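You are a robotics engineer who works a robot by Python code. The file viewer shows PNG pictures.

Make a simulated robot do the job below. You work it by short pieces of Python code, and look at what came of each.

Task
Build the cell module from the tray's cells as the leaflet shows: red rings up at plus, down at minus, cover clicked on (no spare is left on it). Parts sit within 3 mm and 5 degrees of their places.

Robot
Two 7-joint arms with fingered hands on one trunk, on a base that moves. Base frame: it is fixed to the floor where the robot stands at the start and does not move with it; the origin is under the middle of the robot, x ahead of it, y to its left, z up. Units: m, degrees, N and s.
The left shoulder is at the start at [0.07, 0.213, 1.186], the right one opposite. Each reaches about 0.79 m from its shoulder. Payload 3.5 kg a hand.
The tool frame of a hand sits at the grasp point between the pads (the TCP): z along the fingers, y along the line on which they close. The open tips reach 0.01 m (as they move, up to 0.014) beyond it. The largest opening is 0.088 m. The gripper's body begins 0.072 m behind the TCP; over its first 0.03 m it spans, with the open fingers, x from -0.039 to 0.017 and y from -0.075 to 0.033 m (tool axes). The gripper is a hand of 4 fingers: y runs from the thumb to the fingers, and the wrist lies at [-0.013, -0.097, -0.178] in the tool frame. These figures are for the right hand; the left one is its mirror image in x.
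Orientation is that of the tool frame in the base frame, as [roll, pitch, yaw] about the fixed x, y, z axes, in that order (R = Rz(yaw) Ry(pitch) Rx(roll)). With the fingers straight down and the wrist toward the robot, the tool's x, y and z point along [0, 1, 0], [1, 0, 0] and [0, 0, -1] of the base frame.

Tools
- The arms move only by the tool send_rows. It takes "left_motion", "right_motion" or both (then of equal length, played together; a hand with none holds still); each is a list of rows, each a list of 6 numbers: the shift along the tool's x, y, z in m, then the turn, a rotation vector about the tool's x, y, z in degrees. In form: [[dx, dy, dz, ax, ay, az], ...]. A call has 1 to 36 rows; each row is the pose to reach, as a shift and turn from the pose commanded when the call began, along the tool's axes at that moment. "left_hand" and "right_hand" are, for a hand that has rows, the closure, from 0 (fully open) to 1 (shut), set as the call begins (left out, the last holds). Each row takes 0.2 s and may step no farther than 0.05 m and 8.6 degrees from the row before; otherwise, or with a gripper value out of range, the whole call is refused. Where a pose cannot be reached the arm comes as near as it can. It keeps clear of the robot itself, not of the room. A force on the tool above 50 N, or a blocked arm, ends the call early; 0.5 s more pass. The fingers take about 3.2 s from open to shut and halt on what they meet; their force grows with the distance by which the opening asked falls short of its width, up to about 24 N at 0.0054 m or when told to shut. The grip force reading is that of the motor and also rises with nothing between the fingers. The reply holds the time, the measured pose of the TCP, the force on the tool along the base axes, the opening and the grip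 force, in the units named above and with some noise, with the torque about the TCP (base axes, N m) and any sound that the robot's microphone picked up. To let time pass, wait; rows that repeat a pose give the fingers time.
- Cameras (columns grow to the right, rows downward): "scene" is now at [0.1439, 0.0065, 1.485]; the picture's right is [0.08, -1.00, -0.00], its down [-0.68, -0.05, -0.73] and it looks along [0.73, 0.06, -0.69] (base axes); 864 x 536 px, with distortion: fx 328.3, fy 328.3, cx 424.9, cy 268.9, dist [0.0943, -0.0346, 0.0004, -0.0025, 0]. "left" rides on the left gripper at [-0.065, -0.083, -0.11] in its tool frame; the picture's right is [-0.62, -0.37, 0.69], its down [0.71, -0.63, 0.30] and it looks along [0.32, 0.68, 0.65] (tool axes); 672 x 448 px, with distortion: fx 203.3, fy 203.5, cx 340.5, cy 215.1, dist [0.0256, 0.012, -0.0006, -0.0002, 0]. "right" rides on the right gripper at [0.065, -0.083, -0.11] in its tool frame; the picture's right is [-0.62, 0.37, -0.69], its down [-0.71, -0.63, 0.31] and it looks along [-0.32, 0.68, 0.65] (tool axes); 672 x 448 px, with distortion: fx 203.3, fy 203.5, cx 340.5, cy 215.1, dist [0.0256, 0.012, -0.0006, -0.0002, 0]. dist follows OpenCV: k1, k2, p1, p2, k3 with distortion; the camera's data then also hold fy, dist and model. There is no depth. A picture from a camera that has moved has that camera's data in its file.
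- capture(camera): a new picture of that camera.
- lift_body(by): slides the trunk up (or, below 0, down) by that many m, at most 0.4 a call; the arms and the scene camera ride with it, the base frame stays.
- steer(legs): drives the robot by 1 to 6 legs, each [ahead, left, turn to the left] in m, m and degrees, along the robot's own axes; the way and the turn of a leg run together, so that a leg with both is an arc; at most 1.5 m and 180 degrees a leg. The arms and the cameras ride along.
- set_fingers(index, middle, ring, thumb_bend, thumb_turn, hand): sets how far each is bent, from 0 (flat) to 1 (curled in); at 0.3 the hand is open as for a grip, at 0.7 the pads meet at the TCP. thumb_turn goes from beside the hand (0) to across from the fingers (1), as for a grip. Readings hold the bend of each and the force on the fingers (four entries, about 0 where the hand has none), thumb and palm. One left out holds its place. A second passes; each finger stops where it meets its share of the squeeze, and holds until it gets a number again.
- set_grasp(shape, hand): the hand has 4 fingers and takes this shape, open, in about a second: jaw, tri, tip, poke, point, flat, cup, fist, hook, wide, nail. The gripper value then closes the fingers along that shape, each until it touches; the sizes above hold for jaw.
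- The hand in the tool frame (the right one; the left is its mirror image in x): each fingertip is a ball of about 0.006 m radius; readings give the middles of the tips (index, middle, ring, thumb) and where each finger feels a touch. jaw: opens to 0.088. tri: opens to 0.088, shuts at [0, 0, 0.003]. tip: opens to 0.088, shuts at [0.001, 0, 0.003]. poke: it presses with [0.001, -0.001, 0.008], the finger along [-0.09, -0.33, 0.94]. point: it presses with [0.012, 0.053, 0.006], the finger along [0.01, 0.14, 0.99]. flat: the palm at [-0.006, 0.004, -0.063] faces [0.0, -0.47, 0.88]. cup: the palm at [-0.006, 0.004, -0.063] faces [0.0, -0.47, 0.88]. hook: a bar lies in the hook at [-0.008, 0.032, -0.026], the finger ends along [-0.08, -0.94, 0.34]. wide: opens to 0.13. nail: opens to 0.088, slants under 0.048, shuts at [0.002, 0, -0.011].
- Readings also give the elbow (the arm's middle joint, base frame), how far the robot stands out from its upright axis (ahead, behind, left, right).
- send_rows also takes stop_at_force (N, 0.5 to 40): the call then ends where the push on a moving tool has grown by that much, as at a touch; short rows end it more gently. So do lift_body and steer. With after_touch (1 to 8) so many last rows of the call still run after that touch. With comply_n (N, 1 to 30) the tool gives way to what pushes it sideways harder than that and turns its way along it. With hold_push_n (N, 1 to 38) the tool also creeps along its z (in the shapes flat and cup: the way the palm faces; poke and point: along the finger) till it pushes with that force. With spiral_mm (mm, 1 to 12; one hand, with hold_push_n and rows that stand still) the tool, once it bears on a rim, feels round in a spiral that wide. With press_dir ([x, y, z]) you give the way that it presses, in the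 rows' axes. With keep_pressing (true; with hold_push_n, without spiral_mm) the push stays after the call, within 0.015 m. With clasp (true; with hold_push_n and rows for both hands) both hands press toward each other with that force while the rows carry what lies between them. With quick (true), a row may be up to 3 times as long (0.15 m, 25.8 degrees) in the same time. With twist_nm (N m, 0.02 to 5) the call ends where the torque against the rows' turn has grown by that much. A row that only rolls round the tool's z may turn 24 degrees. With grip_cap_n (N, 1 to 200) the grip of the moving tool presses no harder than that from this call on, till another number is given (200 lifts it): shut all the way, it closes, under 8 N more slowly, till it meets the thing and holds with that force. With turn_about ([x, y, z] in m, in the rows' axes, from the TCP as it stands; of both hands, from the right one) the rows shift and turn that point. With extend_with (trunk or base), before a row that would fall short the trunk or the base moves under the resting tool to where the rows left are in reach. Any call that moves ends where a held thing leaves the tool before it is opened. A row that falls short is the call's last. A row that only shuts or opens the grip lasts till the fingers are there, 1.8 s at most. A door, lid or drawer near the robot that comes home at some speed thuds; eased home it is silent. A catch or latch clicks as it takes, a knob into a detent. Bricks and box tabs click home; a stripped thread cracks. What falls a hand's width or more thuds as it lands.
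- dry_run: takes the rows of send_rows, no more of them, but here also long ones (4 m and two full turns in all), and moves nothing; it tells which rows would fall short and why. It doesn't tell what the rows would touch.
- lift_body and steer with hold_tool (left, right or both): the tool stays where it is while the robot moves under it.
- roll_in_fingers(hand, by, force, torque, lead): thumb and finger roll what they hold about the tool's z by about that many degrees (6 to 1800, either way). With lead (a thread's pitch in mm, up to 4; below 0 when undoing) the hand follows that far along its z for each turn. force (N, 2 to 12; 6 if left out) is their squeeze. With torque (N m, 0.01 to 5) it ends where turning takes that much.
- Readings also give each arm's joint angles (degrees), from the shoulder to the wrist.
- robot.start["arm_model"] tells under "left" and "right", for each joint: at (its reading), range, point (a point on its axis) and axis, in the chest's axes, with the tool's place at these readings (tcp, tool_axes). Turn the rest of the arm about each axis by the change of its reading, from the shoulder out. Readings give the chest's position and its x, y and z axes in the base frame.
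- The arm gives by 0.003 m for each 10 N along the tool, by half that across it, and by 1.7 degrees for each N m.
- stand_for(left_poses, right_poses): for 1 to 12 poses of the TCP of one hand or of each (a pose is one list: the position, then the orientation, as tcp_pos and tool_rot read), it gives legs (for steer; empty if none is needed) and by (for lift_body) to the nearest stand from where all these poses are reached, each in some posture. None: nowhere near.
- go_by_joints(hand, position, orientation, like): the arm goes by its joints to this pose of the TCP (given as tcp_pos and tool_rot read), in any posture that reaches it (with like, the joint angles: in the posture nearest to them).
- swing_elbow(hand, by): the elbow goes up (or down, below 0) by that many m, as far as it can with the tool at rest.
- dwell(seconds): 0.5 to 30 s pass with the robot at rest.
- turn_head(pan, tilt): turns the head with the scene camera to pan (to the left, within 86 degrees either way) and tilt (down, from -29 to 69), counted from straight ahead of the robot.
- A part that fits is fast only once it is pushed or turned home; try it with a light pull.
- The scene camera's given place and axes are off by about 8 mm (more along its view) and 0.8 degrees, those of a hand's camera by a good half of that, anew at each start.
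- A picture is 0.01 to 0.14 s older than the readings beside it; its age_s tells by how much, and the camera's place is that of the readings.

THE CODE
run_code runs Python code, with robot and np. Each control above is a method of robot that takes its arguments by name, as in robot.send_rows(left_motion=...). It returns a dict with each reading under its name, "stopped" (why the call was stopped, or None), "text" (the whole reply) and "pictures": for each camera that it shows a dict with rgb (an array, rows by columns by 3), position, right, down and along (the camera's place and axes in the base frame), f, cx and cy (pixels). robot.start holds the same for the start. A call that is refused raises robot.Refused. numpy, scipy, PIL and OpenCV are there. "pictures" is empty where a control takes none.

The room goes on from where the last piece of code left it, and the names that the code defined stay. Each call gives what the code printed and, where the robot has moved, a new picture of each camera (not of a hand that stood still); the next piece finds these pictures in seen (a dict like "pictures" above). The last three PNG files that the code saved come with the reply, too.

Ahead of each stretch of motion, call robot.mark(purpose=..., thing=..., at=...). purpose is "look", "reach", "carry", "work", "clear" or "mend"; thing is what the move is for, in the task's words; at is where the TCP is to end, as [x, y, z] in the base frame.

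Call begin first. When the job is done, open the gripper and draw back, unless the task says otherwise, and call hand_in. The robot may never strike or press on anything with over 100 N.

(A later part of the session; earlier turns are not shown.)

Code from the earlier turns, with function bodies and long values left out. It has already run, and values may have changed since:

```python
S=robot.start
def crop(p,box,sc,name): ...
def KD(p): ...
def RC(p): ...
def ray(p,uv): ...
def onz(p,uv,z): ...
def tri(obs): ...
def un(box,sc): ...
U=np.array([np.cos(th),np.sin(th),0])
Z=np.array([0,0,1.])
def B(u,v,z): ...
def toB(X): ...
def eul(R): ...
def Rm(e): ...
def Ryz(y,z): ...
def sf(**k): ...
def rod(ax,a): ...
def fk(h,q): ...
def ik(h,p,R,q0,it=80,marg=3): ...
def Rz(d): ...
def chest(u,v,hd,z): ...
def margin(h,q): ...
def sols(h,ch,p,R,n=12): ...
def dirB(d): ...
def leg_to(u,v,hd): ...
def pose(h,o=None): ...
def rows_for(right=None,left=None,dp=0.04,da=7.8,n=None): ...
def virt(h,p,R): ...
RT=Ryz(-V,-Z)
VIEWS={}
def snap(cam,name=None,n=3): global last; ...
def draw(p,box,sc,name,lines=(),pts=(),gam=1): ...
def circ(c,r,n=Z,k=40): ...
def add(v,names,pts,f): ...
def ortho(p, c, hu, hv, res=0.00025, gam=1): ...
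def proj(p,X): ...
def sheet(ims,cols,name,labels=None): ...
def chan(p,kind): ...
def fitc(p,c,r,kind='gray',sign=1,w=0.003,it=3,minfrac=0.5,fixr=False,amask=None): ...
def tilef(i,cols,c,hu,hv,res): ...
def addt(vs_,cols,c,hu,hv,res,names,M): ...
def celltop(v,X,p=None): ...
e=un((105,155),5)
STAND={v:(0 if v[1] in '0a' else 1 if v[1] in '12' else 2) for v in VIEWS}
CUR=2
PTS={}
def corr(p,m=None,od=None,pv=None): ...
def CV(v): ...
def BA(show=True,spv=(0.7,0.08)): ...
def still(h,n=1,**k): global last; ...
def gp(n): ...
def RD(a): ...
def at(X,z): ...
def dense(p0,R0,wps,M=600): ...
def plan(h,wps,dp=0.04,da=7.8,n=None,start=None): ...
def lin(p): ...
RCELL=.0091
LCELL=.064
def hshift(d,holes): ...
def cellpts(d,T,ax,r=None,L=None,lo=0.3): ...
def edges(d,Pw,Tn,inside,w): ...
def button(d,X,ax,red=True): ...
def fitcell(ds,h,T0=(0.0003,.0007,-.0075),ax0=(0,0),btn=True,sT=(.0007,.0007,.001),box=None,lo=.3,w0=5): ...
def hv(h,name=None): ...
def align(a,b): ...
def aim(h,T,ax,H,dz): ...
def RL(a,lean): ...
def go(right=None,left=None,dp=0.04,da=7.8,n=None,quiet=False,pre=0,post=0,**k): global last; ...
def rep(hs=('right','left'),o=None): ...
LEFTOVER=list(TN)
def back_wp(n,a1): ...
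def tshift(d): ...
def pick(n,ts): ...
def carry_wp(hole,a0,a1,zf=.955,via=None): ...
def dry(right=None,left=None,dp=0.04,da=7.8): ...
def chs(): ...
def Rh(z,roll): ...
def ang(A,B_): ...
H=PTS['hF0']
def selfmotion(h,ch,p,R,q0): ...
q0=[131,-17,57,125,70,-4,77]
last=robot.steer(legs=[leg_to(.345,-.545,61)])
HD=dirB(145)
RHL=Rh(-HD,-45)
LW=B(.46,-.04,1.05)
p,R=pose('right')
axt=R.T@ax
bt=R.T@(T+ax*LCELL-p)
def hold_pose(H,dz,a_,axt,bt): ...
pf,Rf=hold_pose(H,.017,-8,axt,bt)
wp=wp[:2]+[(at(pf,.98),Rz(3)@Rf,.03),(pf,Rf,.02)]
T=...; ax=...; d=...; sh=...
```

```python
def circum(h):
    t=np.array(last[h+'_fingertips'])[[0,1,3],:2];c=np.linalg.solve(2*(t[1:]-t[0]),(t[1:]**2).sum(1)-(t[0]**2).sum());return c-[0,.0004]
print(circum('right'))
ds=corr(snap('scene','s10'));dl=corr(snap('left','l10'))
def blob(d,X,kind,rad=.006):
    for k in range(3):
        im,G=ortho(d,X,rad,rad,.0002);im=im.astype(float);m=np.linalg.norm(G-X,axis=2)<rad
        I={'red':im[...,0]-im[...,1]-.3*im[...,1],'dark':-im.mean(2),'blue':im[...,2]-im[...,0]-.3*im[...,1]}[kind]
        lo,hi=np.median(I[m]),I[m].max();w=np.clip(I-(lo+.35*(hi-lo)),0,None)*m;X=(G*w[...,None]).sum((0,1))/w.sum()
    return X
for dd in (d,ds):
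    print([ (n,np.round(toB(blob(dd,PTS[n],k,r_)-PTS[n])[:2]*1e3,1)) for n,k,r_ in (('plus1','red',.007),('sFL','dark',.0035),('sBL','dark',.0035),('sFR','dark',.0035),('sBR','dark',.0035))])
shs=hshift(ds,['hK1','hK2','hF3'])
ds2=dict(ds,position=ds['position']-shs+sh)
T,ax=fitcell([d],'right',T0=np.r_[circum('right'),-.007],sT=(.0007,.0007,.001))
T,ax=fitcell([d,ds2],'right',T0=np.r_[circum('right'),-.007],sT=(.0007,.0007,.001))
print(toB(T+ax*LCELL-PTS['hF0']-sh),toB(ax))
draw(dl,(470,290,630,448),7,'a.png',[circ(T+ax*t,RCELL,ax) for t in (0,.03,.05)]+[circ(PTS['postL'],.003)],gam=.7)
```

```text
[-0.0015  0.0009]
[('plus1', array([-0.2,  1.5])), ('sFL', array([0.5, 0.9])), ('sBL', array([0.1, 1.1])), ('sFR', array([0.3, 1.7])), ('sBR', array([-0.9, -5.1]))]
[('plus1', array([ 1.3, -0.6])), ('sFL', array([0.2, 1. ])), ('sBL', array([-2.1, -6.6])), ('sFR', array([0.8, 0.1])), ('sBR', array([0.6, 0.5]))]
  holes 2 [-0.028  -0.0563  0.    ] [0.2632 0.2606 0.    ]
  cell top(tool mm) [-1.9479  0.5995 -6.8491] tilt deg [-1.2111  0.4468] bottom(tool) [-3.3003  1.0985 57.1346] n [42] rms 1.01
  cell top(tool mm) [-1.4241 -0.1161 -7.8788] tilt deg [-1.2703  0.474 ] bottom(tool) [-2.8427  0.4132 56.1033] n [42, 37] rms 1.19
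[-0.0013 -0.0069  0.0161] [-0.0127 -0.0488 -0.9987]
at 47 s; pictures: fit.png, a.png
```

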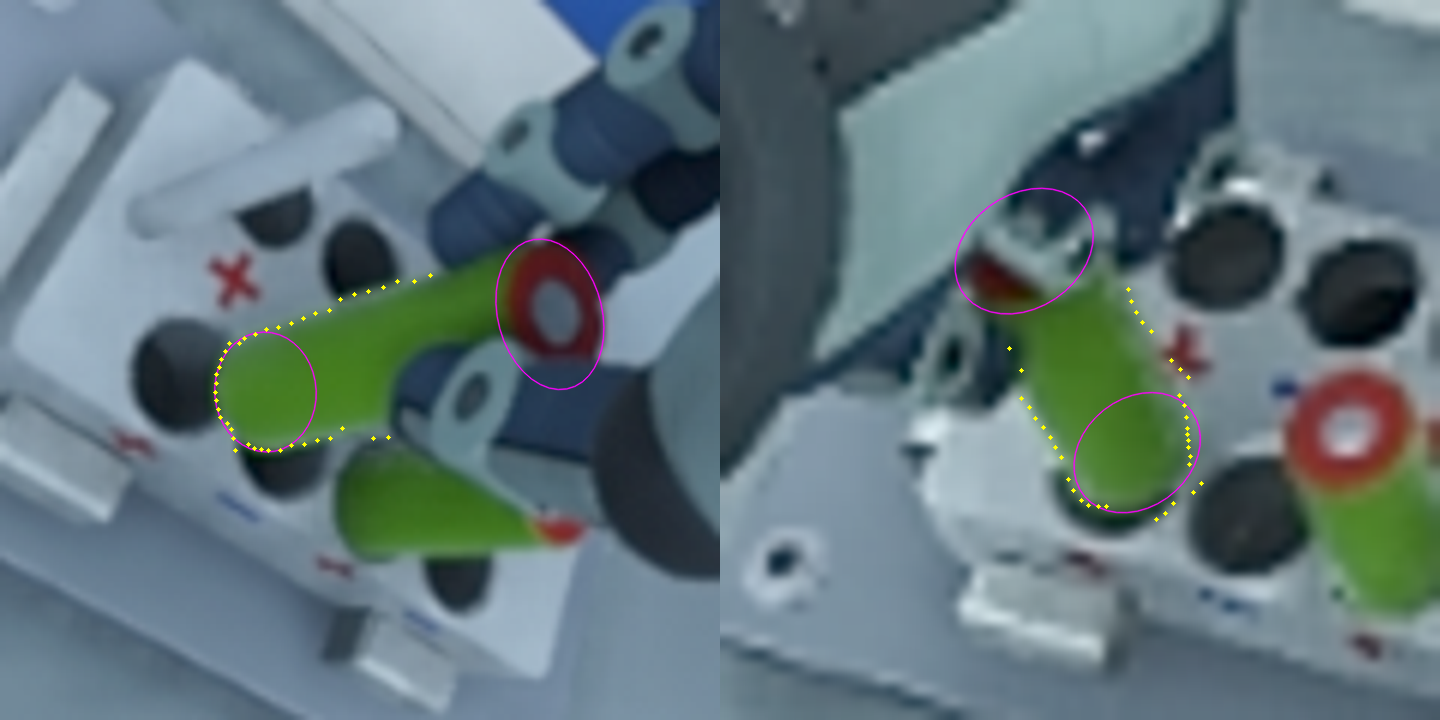

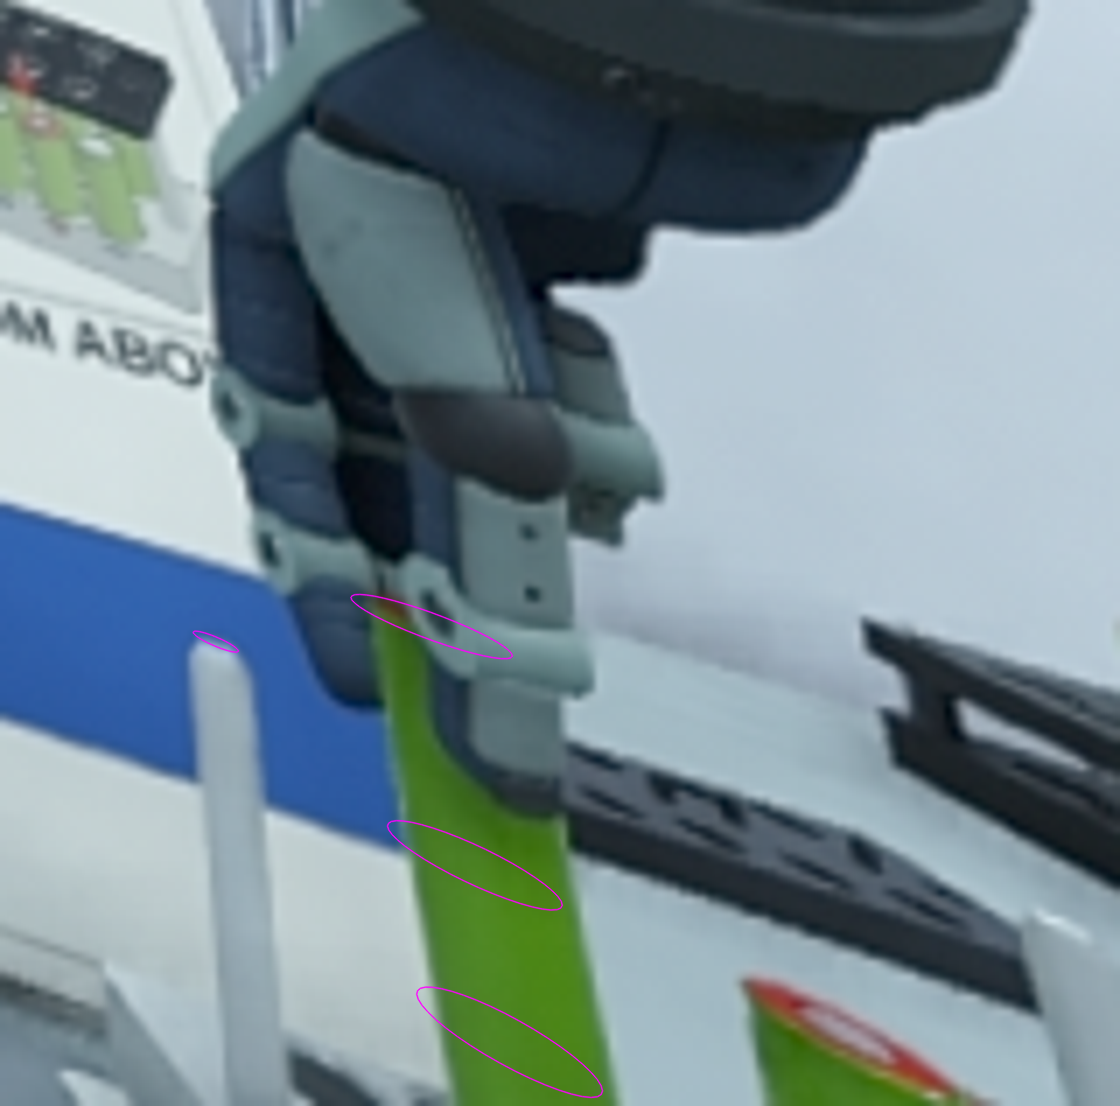

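```python
def hshift(d,holes,scr=('sFL','sFR','plus1')):
    I=lin(d).mean(2);sh=[];nm=[]
    for n in holes:
        o=fitc(d,PTS[n],.0096,I,minfrac=.7)
        if o and o[2]<.25 and abs(o[1]-.0098)<.0005: sh.append(o[0]-PTS[n]);nm.append(n)
    if len(sh)<3:
        for n in scr:
            e=blob(d,PTS[n],*(('red',.007) if n=='plus1' else ('dark',.0035)))-PTS[n]
            if np.linalg.norm(e)<.004: sh.append(e);nm.append(n)
    print('  refs',[(n,np.round(toB(x)[:2]*1e3,1).tolist()) for n,x in zip(nm,sh)])
    return np.median(sh,0) if sh else np.zeros(3)
def mouth(h,hole,T,ax,sh,refs,dz=.003):
    p,R=pose(h);axt=R.T@ax;Tt=R.T@(T-p)
    go(**{h:[aim(h,T,ax,PTS[hole]+sh,dz)]},dp=.006)
    d=hv(h);sh=hshift(d,refs);p,R=pose(h);T=p+R@Tt;ax=R@axt
    print('  end - hole',toB(T+ax*LCELL-PTS[hole]-sh)*1e3,toB(ax))
    c_=proj(d,T+ax*LCELL*.7)[0].astype(int)
    draw(d,(c_[0]-55,c_[1]-45,c_[0]+55,c_[1]+45),8,'fit.png',[circ(T,RCELL,ax),circ(T+ax*LCELL,RCELL,ax)],gam=.7)
    return T,ax,sh
T,ax,sh=mouth('right','hF0',T,ax,sh,['hF1','hK0','hK1','hF3'])
```

```text
t 48.2  {'right_touch': [[0.0053, 0.0066, 0.0031], [-0.006, 0.01, 0.003], None, [-0.0003, -0.0074, 0.0034]]} chestz 1.1859
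  right [ 0.6367 -0.244   0.9402] y [ 0.99  -0.137 -0.01 ] z [-0.007  0.027 -1.   ] F [0.5 0.9 0. ] open 0.0092 ff [6.3, 8.7, 0.0, 0.0, 11.2, 0.0] q [132, -14, 44, 118, 62, -19, 91]
  refs [('sFL', [0.8, 1.6]), ('sFR', [1.2, 2.0]), ('plus1', [1.5, 3.3])]
  end - hole [-0.1499  1.9146  2.968 ] [-0.0016  0.0043 -1.    ]
at 48 s; pictures: scene, right, fit.png
```

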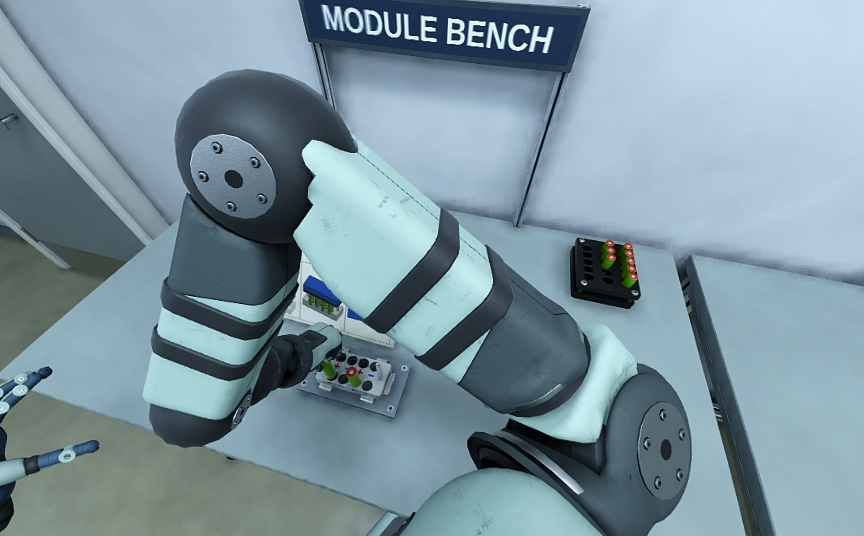

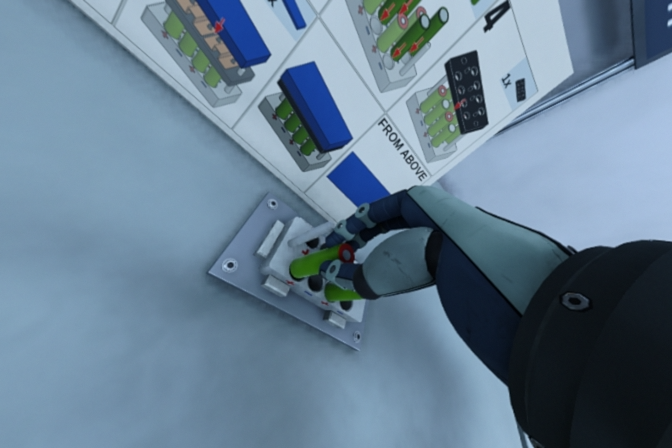

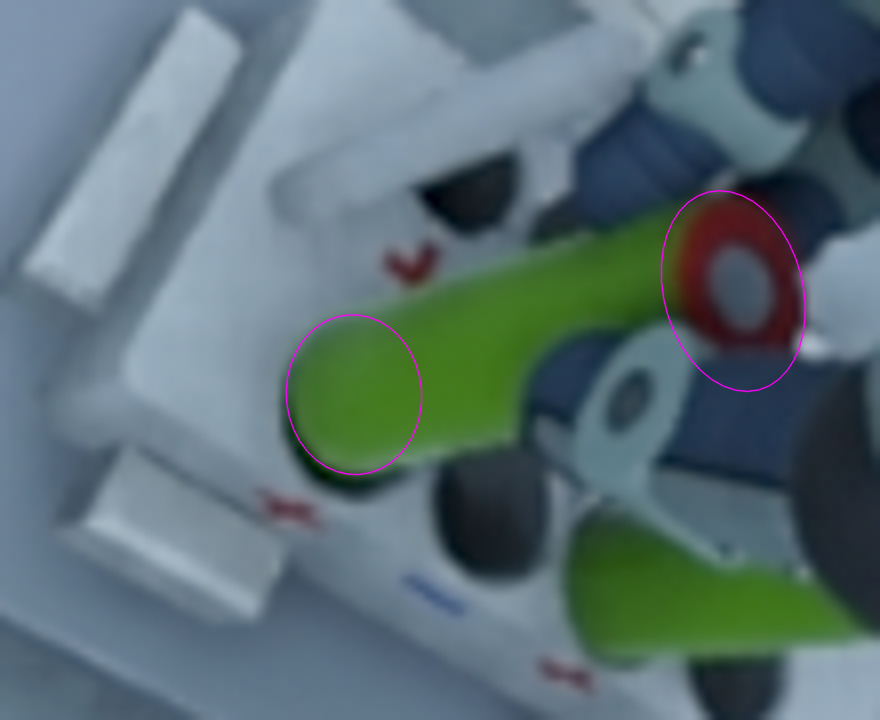

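```python
def insert(h,hole,T,ax,sh,depth=.0205,f=3):
    global last
    p,R=pose(h);e=PTS[hole]+sh-(T+ax*LCELL);exy=e*[1,1,0];tot=-e[2]+depth
    zs=np.r_[max(0,-e[2]-.002),np.linspace(-e[2],tot,5)]
    last=robot.send_rows(**{h+'_motion':[[float(x) for x in R.T@(exy-z*Z)]+[0,0,0] for z in zs]},stop_at_force=f);rep([h])
    print('  depth mm',(p[2]-pose(h)[0][2]+e[2])*1e3)
insert('right','hF0',T,ax,sh)
```

```text
t 50.4 STOPPED stopped in row 6 (right hand): the force on the tool changed by as much as was asked; the commanded pose now lies on the row's line, as far along as the tool got {'right_touch': [[0.005, 0.0069, 0.0028], [-0.0057, 0.0094, 0.0028], None, [-0.001, -0.0068, 0.0016]], 'stopped in row 6 (right hand)': "the force on the tool changed by as much as was asked; the commanded pose now lies on the row's line, as far along as the tool got"} chestz 1.1859
  right [ 0.6342 -0.2454  0.9191] y [ 0.99  -0.137 -0.01 ] z [-0.007  0.027 -1.   ] F [ 0.   0.7 -1.1] open 0.0098 ff [6.7, 11.0, 0.0, 0.0, 15.0, 0.1] q [127, -14, 44, 116, 66, -16, 92]
  depth mm 18.132033757197075
at 50 s; pictures: scene, right
```

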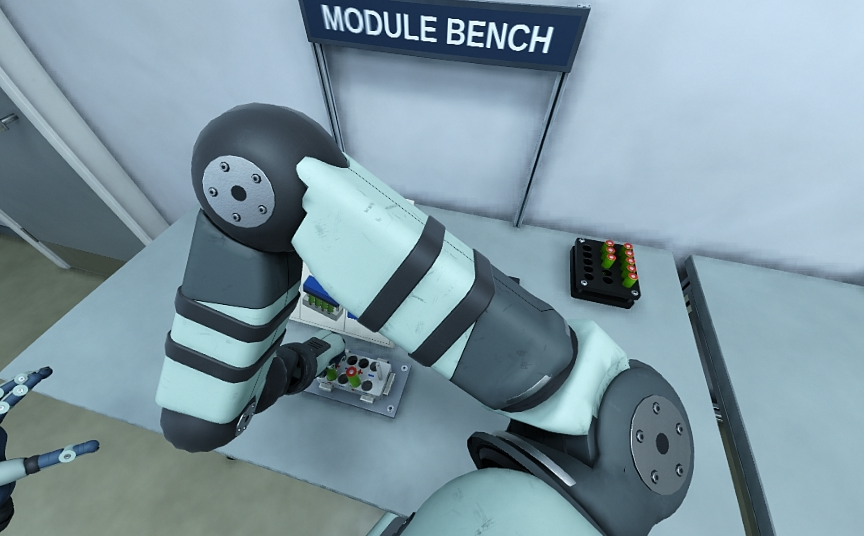

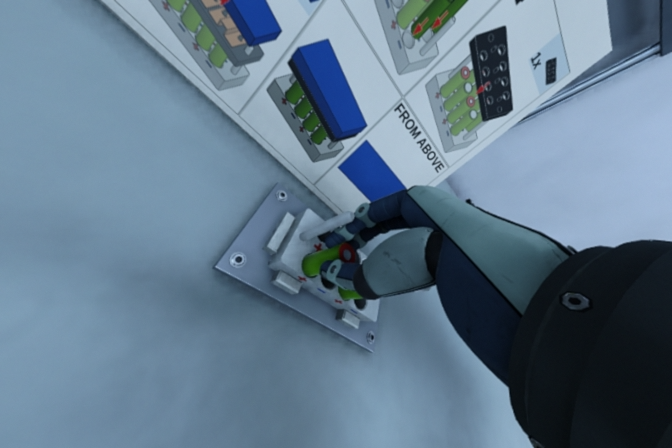

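```python
def rep(hs=('right','left'),o=None):
    o=o or last;std=set(S.keys())
    print('t',o['time'],'STOPPED '+str(o['stopped'])[:90] if o['stopped'] else '',{k:o[k] for k in o if k not in std and 'joints allow' not in k and not k.startswith('stopped in')},'chestz',o['chest position'][2])
    for h in hs:
        p,R=pose(h,o);print(' ',h,toB(p),'y',np.round(toB(R[:,1]),3),'z',np.round(toB(R[:,2]),3),'F',np.round(toB(o[h+'_wrist_force']),1),'open',o[h+'_opening'],'ff',o[h+'_finger forces'],'q',[round(x) for x in o[h+'_joint angles']])
def back_wp(n,a1):
    p,R=pose('right');G=gp(n)
    return [(at(p,.96),R,.02),(at(p,.985)+B(.012,-.012,0),RD(a1-3),.035),(B(.82,-.47,1.0),RD((a1-90)/2)),(at(G,.975)+B(-.012,.02,0),RD(-87)),(at(G,.94),RT,.02)]
p,R=pose('right')
robot.mark(purpose="clear",thing="second plus cell",at=list(at(p,.96)))
still('right',1,right_hand=0.745)
robot.mark(purpose="reach",thing="third plus cell",at=list(gp('B0')))
wp=back_wp('B0',-8)
if dry(right=wp):
    go(right=wp);d=hv('right','r11');ts=tshift(d)
```

```text
t 51.9  {'left_mean force': [-0.08, 0.06, 0.26], 'right_mean force': [0.04, -0.13, 0.32]} chestz 1.186
  right [ 0.6345 -0.2459  0.9186] y [ 0.99  -0.137 -0.01 ] z [-0.007  0.027 -1.   ] F [ 0.7  0.3 -0.3] open 0.0237 ff [0.1, 0.1, 0.0, 0.1, 0.1, 0.0] q [127, -14, 44, 116, 66, -16, 92]
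    tips [[0.007, 0.0173, 0.0026], [-0.007, 0.0182, 0.0023], [-0.021, -0.0058, -0.046], [0.0, -0.018, 0.0033]]
[22] ['every row is in reach']
t 57.4  {} chestz 1.185
  right [ 1.0007 -0.7715  0.9394] y [-0.002 -1.    -0.005] z [ 0.     0.005 -1.   ] F [-0.5 -0.5 -0.2] open 0.0234 ff [0.0, 0.0, 0.1, 0.0, 0.1, 0.0] q [148, 45, -56, 95, 33, -24, 69]
  tray [('A2', [1.9, -0.2]), ('A3', [1.8, -0.3]), ('A4', [1.7, -0.1]), ('B0', [1.9, 0.2]), ('B1', [1.8, 0.4]), ('B2', [2.1, -0.4]), ('B3', [2.0, 0.0]), ('B4', [1.8, -0.0])]
at 57 s; pictures: scene, right
```

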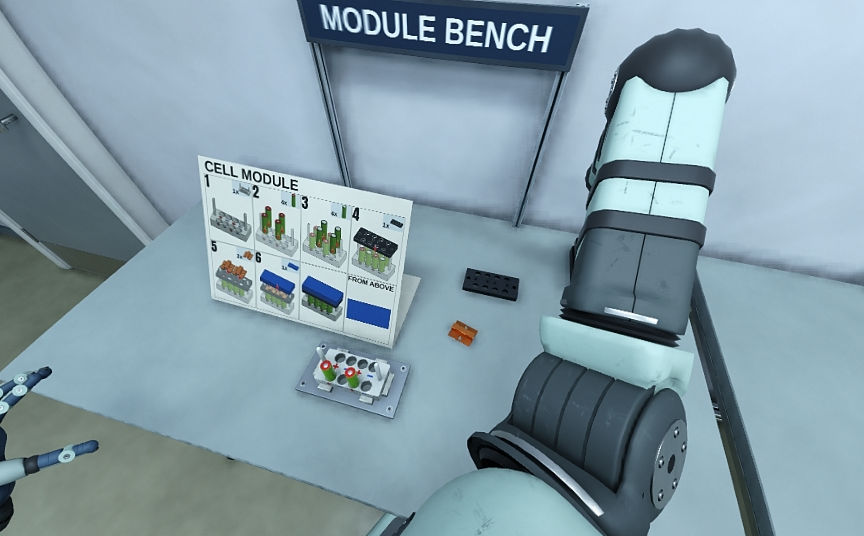

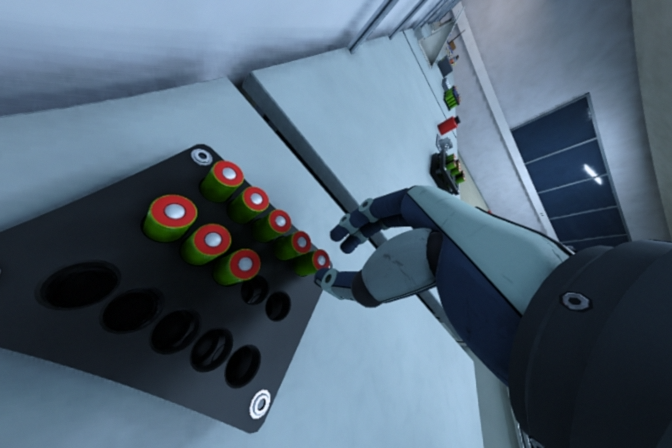

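```python
def pick(n,ts,dz=0):
    G=gp(n)+(ts[n] if n in ts else np.median(list(ts.values()),0))-0.0008*U+dz*Z
    go(right=[(at(G,.932),RT,.008),(G,RT,.01)]);still('right',1,right_hand=1.0,grip_cap_n=16);LEFTOVER.remove(n);print('  centre',circum('right'))
def carry_wp(hole,a1,zf=.958):
    p,R=pose('right');H=PTS[hole];a0=-90
    return [(at(p,.96),R,.014),(at(p,.995)+B(-.004,.006,0),RD(a0),.03),(B(.83,-.46,1.02),RD(a0+.5*(a1-a0))),(at(H,1.003)+B(.025,-.02,0),RD(a1-5)),(at(H,.98)+B(.002,0,0),RD(a1),.03),(at(H,zf),RD(a1),.02)]
def hover_fit(h,hole,refs,srefs=None,zT=-.0072,btn=True,name=None):
    d=hv(h,name);sh=hshift(d,refs);vs_=[d]
    if srefs:
        ds=corr(snap('scene'));shs=hshift(ds,srefs);vs_.append(dict(ds,position=ds['position']-shs+sh))
    T,ax=fitcell([d],h,T0=np.r_[circum(h),zT],sT=(.0007,.0007,.0008),btn=btn)
    if srefs:T,ax=fitcell(vs_,h,T0=np.r_[circum(h),zT],ax0=(pose(h)[1].T@ax)[:2],sT=(.0007,.0007,.0008),btn=btn,w0=3)
    print('  end - hole',toB(T+ax*LCELL-PTS[hole]-sh)*1e3,toB(ax));return T,ax,sh
pick('B0',ts)
wp=carry_wp('hK0',28)
if dry(right=wp):
    robot.mark(purpose="carry",thing="third plus cell",at=list(at(PTS['hK0'],.92)))
    go(right=wp);T,ax,sh=hover_fit('right','hK0',['hF1','hK1','hK2','hF3'],['hK2','hF3','hF1'],name='r12')
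```

```text
t 58.6  {} chestz 1.185
  right [ 0.9983 -0.7678  0.9152] y [-0.002 -1.     0.005] z [ 0.002 -0.005 -1.   ] F [ 0.2 -0.4 -0.2] open 0.0234 ff [0.0, 0.1, 0.0, 0.0, 0.0, 0.1] q [144, 48, -53, 94, 34, -21, 71]
t 59.9  {'left_mean force': [0.01, -0.18, -0.15], 'right_mean force': [-0.01, -0.43, 0.18], 'right_touch': [[0.0069, 0.0108, 0.0023], [-0.0051, 0.0079, 0.0038], None, [0.0004, -0.0074, 0.0025]]} chestz 1.185
  right [ 0.9985 -0.7676  0.9151] y [-0.002 -1.     0.005] z [ 0.002 -0.005 -1.   ] F [-1.  -0.6  0.5] open 0.0117 ff [5.7, 3.6, 0.0, 0.1, 8.1, 0.1] q [144, 48, -53, 94, 34, -21, 71]
    tips [[0.0082, 0.0141, 0.0036], [-0.008, 0.0098, 0.003], [-0.0205, -0.0065, -0.05], [-0.0003, -0.0108, 0.0014]]
  centre [0.0027 0.0017]
[24] ['every row is in reach']
t 65.9  {'right_touch': [[0.0067, 0.0102, 0.0026], [-0.0049, 0.0074, 0.0045], None, [0.0003, -0.0066, 0.0019]]} chestz 1.1856
  right [ 0.671  -0.2501  0.9588] y [0.884 0.468 0.002] z [ 0.003 -0.002 -1.   ] F [ 0.9 -0.5 -0.1] open 0.0092 ff [11.4, 6.4, 0.0, 0.0, 13.9, 0.1] q [138, -2, 40, 133, 57, 8, 61]
  refs [('hF1', [-0.7, 0.6]), ('hK1', [-0.2, -0.2]), ('hK2', [-0.7, 0.7])]
  refs [('hK2', [0.3, 0.1]), ('hF1', [-0.6, 0.8]), ('sFL', [0.3, 1.1]), ('sFR', [0.9, 0.1]), ('plus1', [0.1, 0.6])]
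  cell top(tool mm) [ 2.72    1.6381 -5.5867] tilt deg [-0.3746 -1.8183] bottom(tool) [ 2.3017 -0.3919 58.3797] n [39] rms 1.26
  cell top(tool mm) [ 3.024   1.2094 -6.2082] tilt deg [-0.4113 -1.6278] bottom(tool) [ 2.5647 -0.608  57.7644] n [39, 11] rms 1.11
  end - hole [-1.1328  0.1577 20.0852] [-0.0186 -0.0219 -0.9996]
at 66 s; pictures: scene, right, fit.png
```

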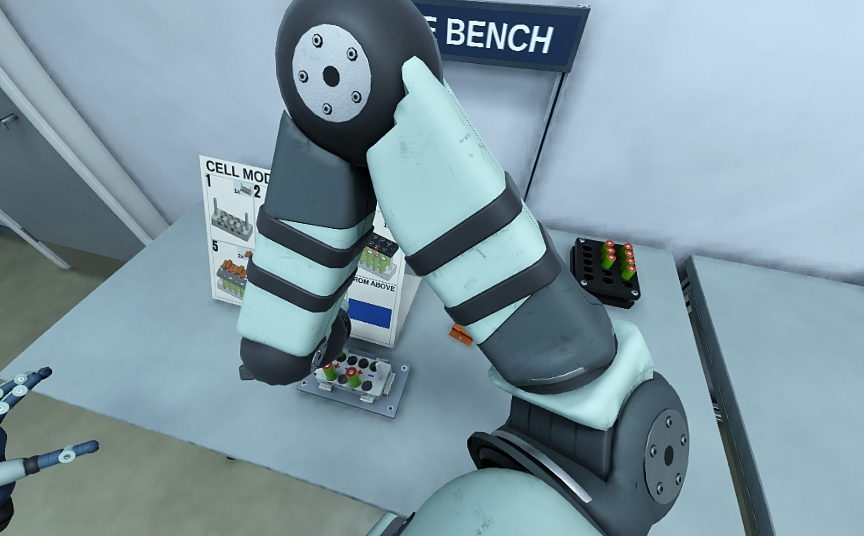

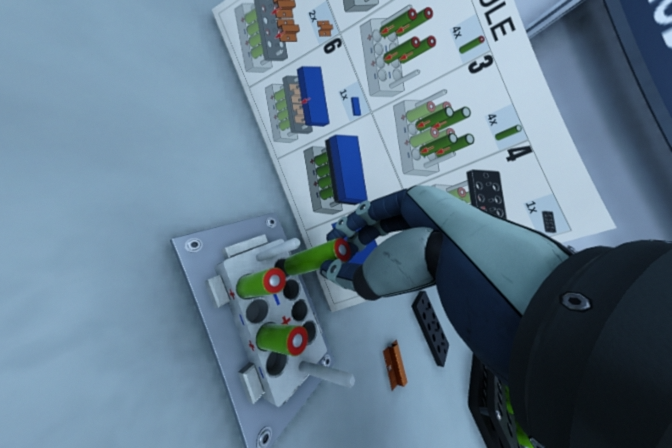

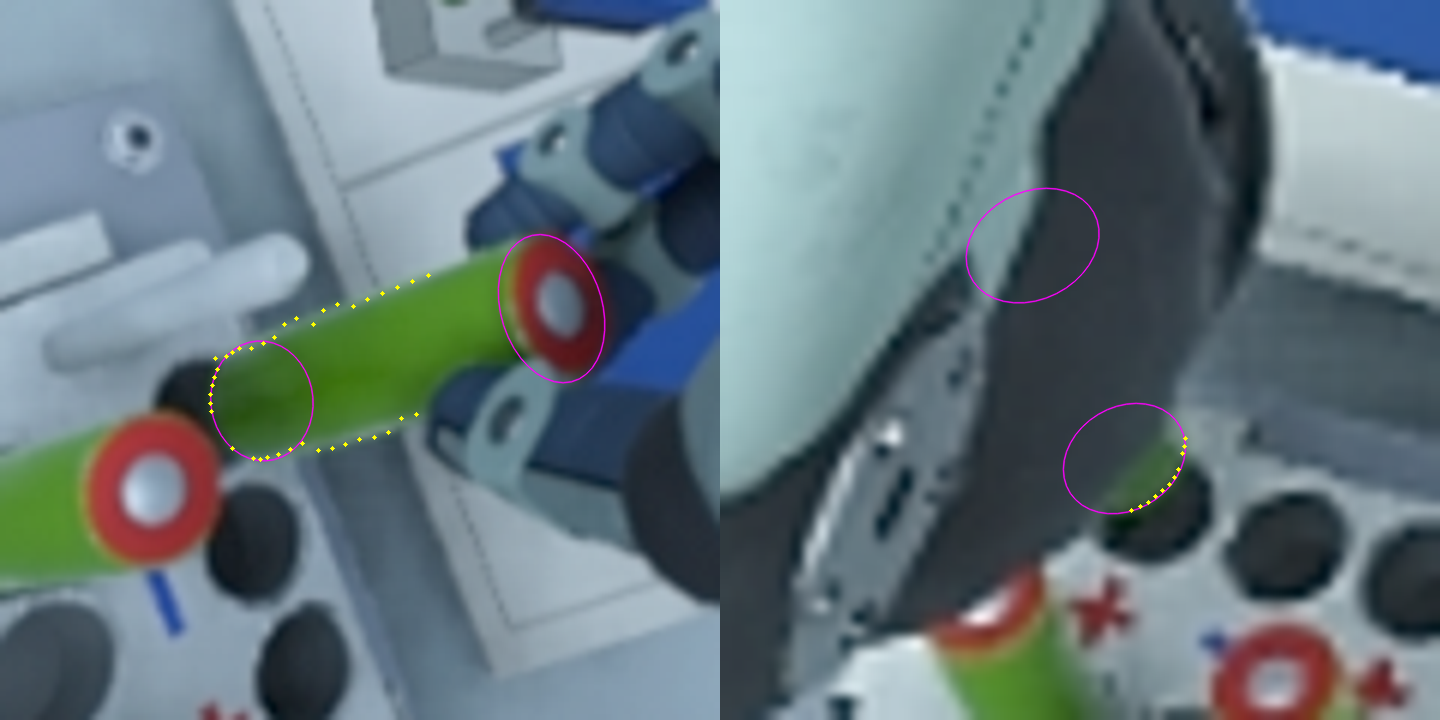

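```python
T,ax,sh=mouth('right','hK0',T,ax,sh,['hF1','hK1','hK2','hF3'])
e=PTS['hK0']+sh-(T+ax*LCELL)
if np.linalg.norm(e[:2])<.003: insert('right','hK0',T,ax,sh,depth=.018)
```

```text
t 67.0  {'right_touch': [[0.0059, 0.0096, 0.0027], [-0.004, 0.0057, 0.0048], None, [0.0003, -0.0071, 0.0026]]} chestz 1.1856
  right [ 0.6722 -0.2506  0.9408] y [0.881 0.472 0.024] z [ 0.016  0.022 -1.   ] F [0.1 0.2 0.3] open 0.0091 ff [13.0, 7.0, 0.0, 0.0, 14.3, 0.1] q [135, -5, 38, 134, 57, 12, 65]
code41:10: RuntimeWarning: invalid value encountered in divide
  lo,hi=np.median(I[m]),I[m].max();w=np.clip(I-(lo+.35*(hi-lo)),0,None)*m;X=(G*w[...,None]).sum((0,1))/w.sum()
numpy/_core/fromnumeric.py:3860: RuntimeWarning: Mean of empty slice.
  return _methods._mean(a, axis=axis, dtype=dtype,
numpy/_core/_methods.py:144: RuntimeWarning: invalid value encountered in scalar divide
  ret = ret.dtype.type(ret / rcount)
Traceback (most recent call last):
  File "code46", line 2, in <module>
    T,ax,sh=mouth('right','hK0',T,ax,sh,['hF1','hK1','hK2','hF3'])
            ~~~~~^^^^^^^^^^^^^^^^^^^^^^^^^^^^^^^^^^^^^^^^^^^^^^^^^
  File "code42", line 16, in mouth
    d=hv(h);sh=hshift(d,refs);p,R=pose(h);T=p+R@Tt;ax=R@axt
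               ~~~~~~^^^^^^^^
  File "code42", line 9, in hshift
    e=blob(d,PTS[n],*(('red',.007) if n=='plus1' else ('dark',.0035)))-PTS[n]
      ~~~~^^^^^^^^^^^^^^^^^^^^^^^^^^^^^^^^^^^^^^^^^^^^^^^^^^^^^^^^^^^^
  File "code41", line 10, in blob
    lo,hi=np.median(I[m]),I[m].max();w=np.clip(I-(lo+.35*(hi-lo)),0,None)*m;X=(G*w[...,None]).sum((0,1))/w.sum()
                          ~~~~~~~~^^
ValueError: zero-size array to reduction operation maximum which has no identity
at 67 s; pictures: scene, right
```

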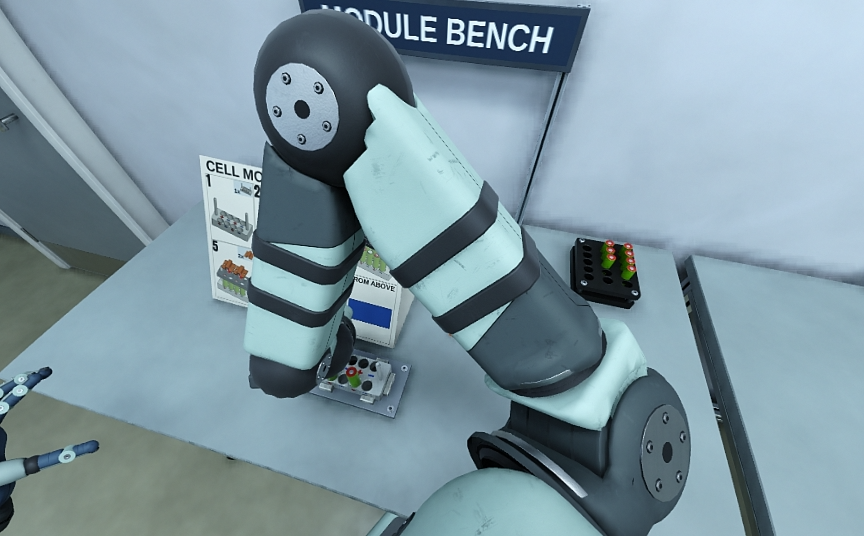

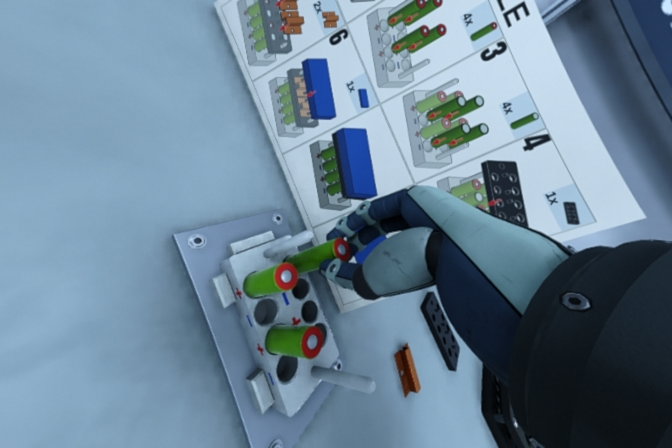

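```python
def hshift(d,holes,scr=('sFL','sFR','sBL','sBR')):
    I=lin(d).mean(2);sh=[];nm=[]
    for n in holes:
        o=fitc(d,PTS[n],.0096,I,minfrac=.7)
        if o and o[2]<.25 and abs(o[1]-.0098)<.0005: sh.append(o[0]-PTS[n]);nm.append(n)
    if len(sh)<2:
        for n in scr:
            q=proj(d,PTS[n])[0]
            if not(10<q[0]<I.shape[1]-10 and 10<q[1]<I.shape[0]-10):continue
            e=blob(d,PTS[n],'dark',.0035)-PTS[n]
            if np.linalg.norm(e)<.003: sh.append(e);nm.append(n)
    print('  refs',[(n,np.round(toB(x)[:2]*1e3,1).tolist()) for n,x in zip(nm,sh)])
    return np.median(sh,0) if sh else np.zeros(3)
p0,R0=VIEWS['r12']['tcp'];p,R=pose('right');T=p+R@R0.T@(T-p0);ax=R@R0.T@ax
d=hv('right');sh=hshift(d,['hF1','hK1','hK2','hF3'])
e=PTS['hK0']+sh-(T+ax*LCELL);print(toB(e))
if np.linalg.norm(e[:2])<.003: insert('right','hK0',T,ax,sh,depth=.018)
```

```text
refs [('hF1', [-0.3, 1.7]), ('hK2', [-0.6, 2.0])]
[-0.0005  0.0002 -0.0021]
t 68.3 STOPPED stopped in row 4 (right hand): the force on the tool changed by as much as was asked; the  {'right_touch': [[0.0073, 0.0095, 0.0028], [-0.0043, 0.0072, 0.0039], None, [0.0, -0.007, 0.0021]]} chestz 1.1855
  right [ 0.6714 -0.2523  0.9381] y [0.88  0.474 0.024] z [ 0.016  0.022 -1.   ] F [ 1.1  0.7 -0.7] open 0.0106 ff [8.8, 4.3, 0.0, 0.0, 11.3, 0.0] q [135, -5, 38, 134, 57, 13, 65]
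  depth mm 0.567241567098864
at 68 s; pictures: scene, right
```

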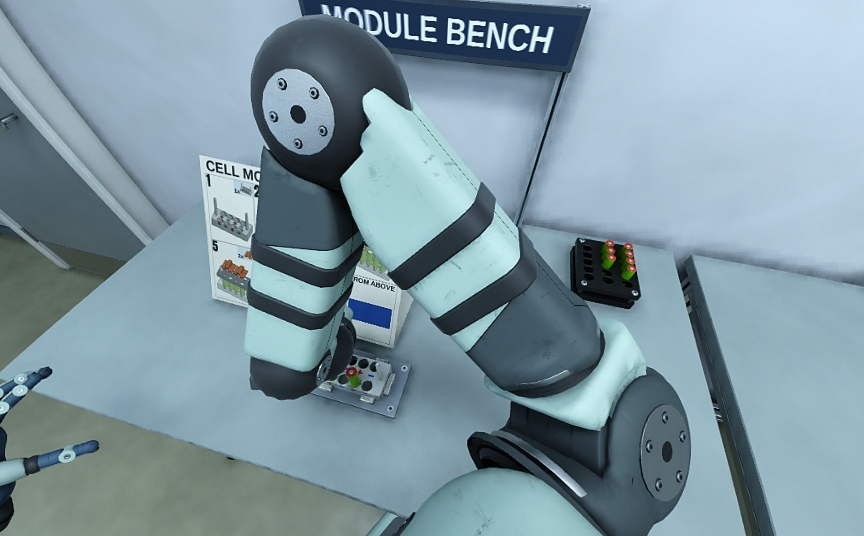

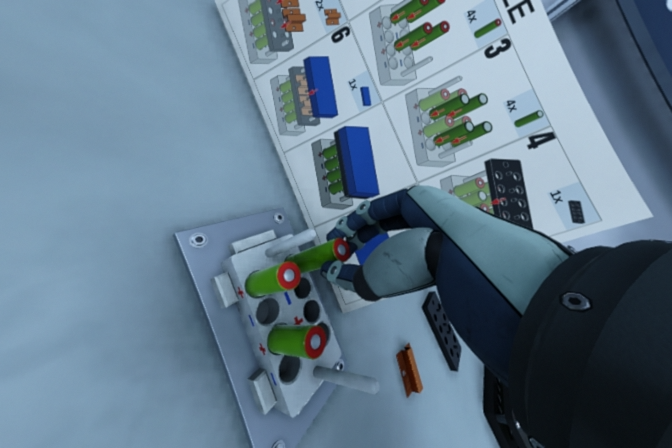

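```python
pa,Ra=p,R;p,R=pose('right');Tp=p+R@Ra.T@(T-pa);axp=R@Ra.T@ax
d=hv('right');sh=hshift(d,['hF1','hK1','hK2','hF3']);print(toB(Tp+axp*LCELL-PTS['hK0']-sh))
draw(d,(255,220,365,300),11,'a.png',[circ(PTS['hK0']+sh,.0098),circ(Tp,RCELL,axp)],gam=.6)
T2,ax2=fitcell([d],'right',T0=R.T@(Tp-p),ax0=(R.T@axp)[:2],w0=2);print(toB(T2+ax2*LCELL-PTS['hK0']-sh))
dl=corr(snap('left'))
draw(dl,(460,330,580,448),9,'b.png',[circ(Tp+axp*t,RCELL,axp) for t in (0,.03,.05)]+[circ(PTS['postL'],.003)],gam=.7)
```

```text
refs [('hF1', [-0.7, -0.1]), ('hK1', [-0.7, 0.3])]
[-0.0001 -0.0001 -0.0006]
  cell top(tool mm) [ 3.0209  1.3075 -5.2942] tilt deg [ 0.0305 -2.608 ] bottom(tool) [ 3.0549 -1.6027 58.6396] n [26] rms 1.1
[-0.0012 -0.0001 -0.0015]
at 68 s; pictures: a.png, fit.png, b.png
```

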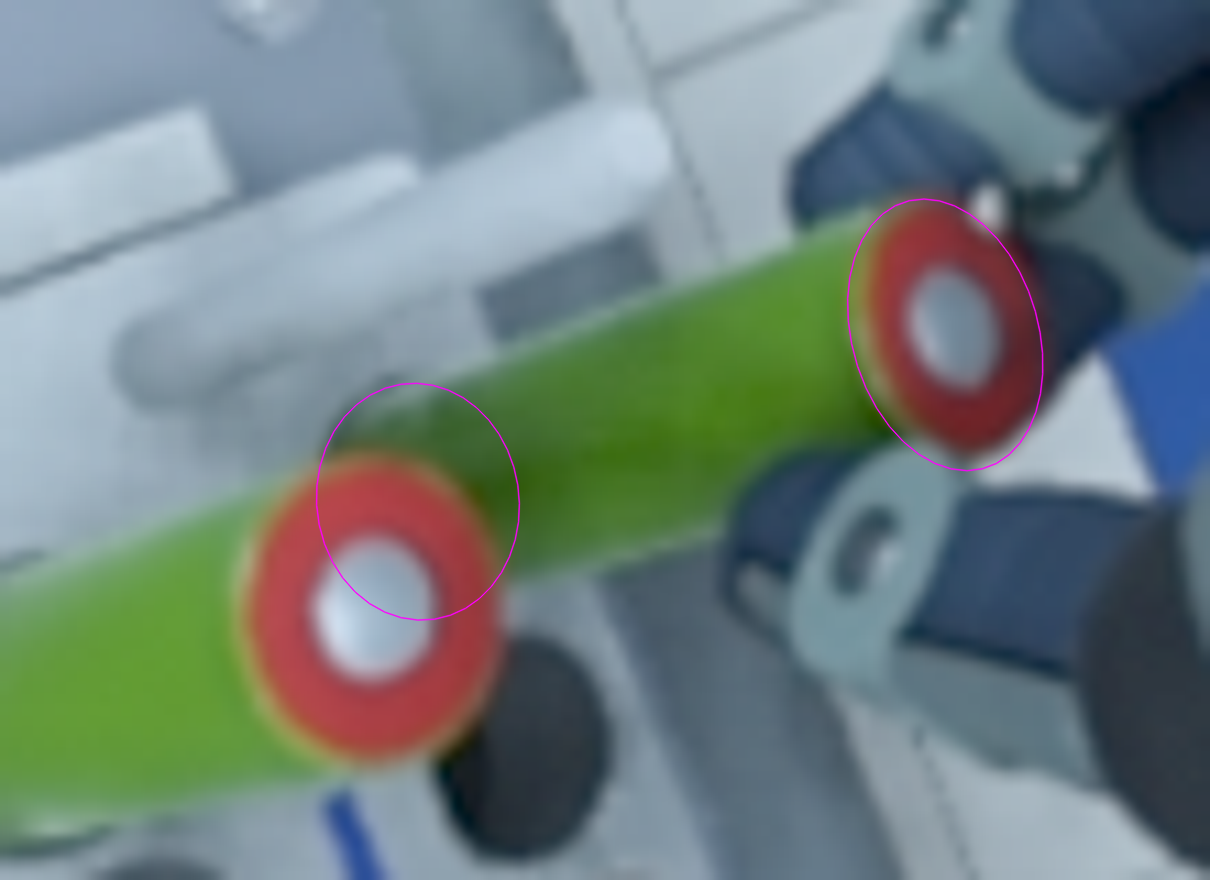

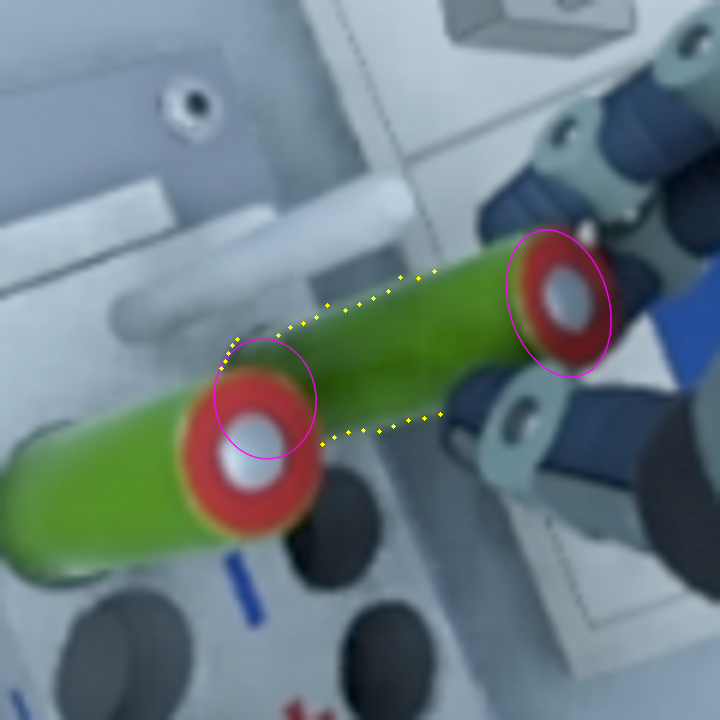

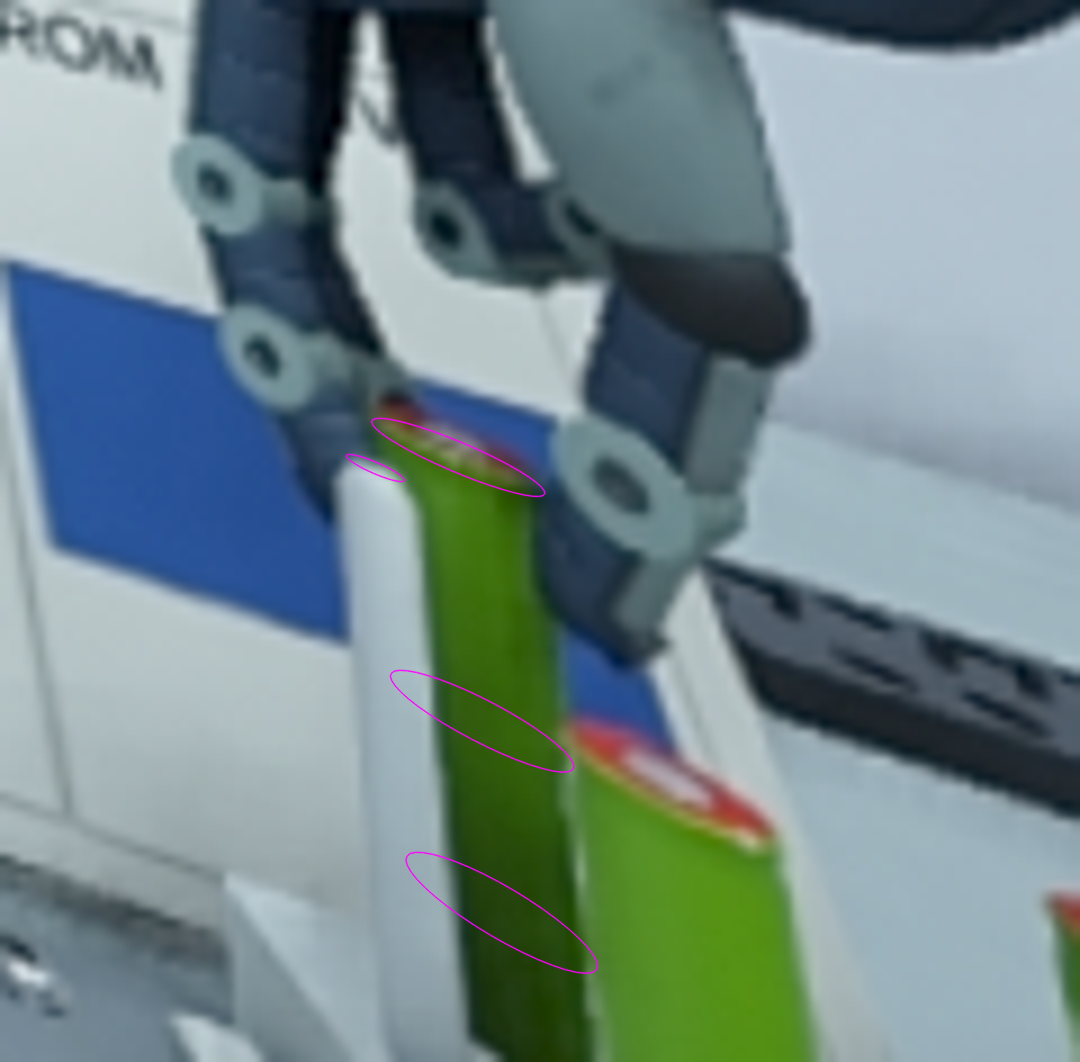

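```python
def spiral(h,mm=2,f=3,n=8):
    global last
    p,R=pose(h)
    last=robot.send_rows(**{h+'_motion':[[0]*6]*n},hold_push_n=f,spiral_mm=mm,press_dir=[float(x) for x in R.T@(-Z)]);rep([h]);print('  moved',toB(pose(h)[0]-p)*1e3)
robot.mark(purpose="work",thing="third plus cell",at=list(at(PTS['hK0'],.919)))
spiral('right')
```

```text
t 89.0  {'left_mean force': [0.01, 0.04, -0.01], 'right_mean force': [0.71, -0.11, 1.06], 'right_touch': [[0.0067, 0.0104, 0.0026], [-0.0037, 0.0054, 0.0025], None, [0.001, -0.007, 0.0031]], 'the right tool went since the first touch': [0.0006, 0.0005, -0.0006]} chestz 1.1856
  right [ 0.6716 -0.2503  0.9185] y [0.881 0.472 0.026] z [ 0.018  0.022 -1.   ] F [-0.1 -0.4  3. ] open 0.0102 ff [8.7, 2.7, 0.1, 0.0, 9.2, 0.0] q [131, -8, 36, 132, 56, 16, 66]
  moved [  0.2164   2.0281 -19.6   ]
at 89 s; pictures: scene, right
```

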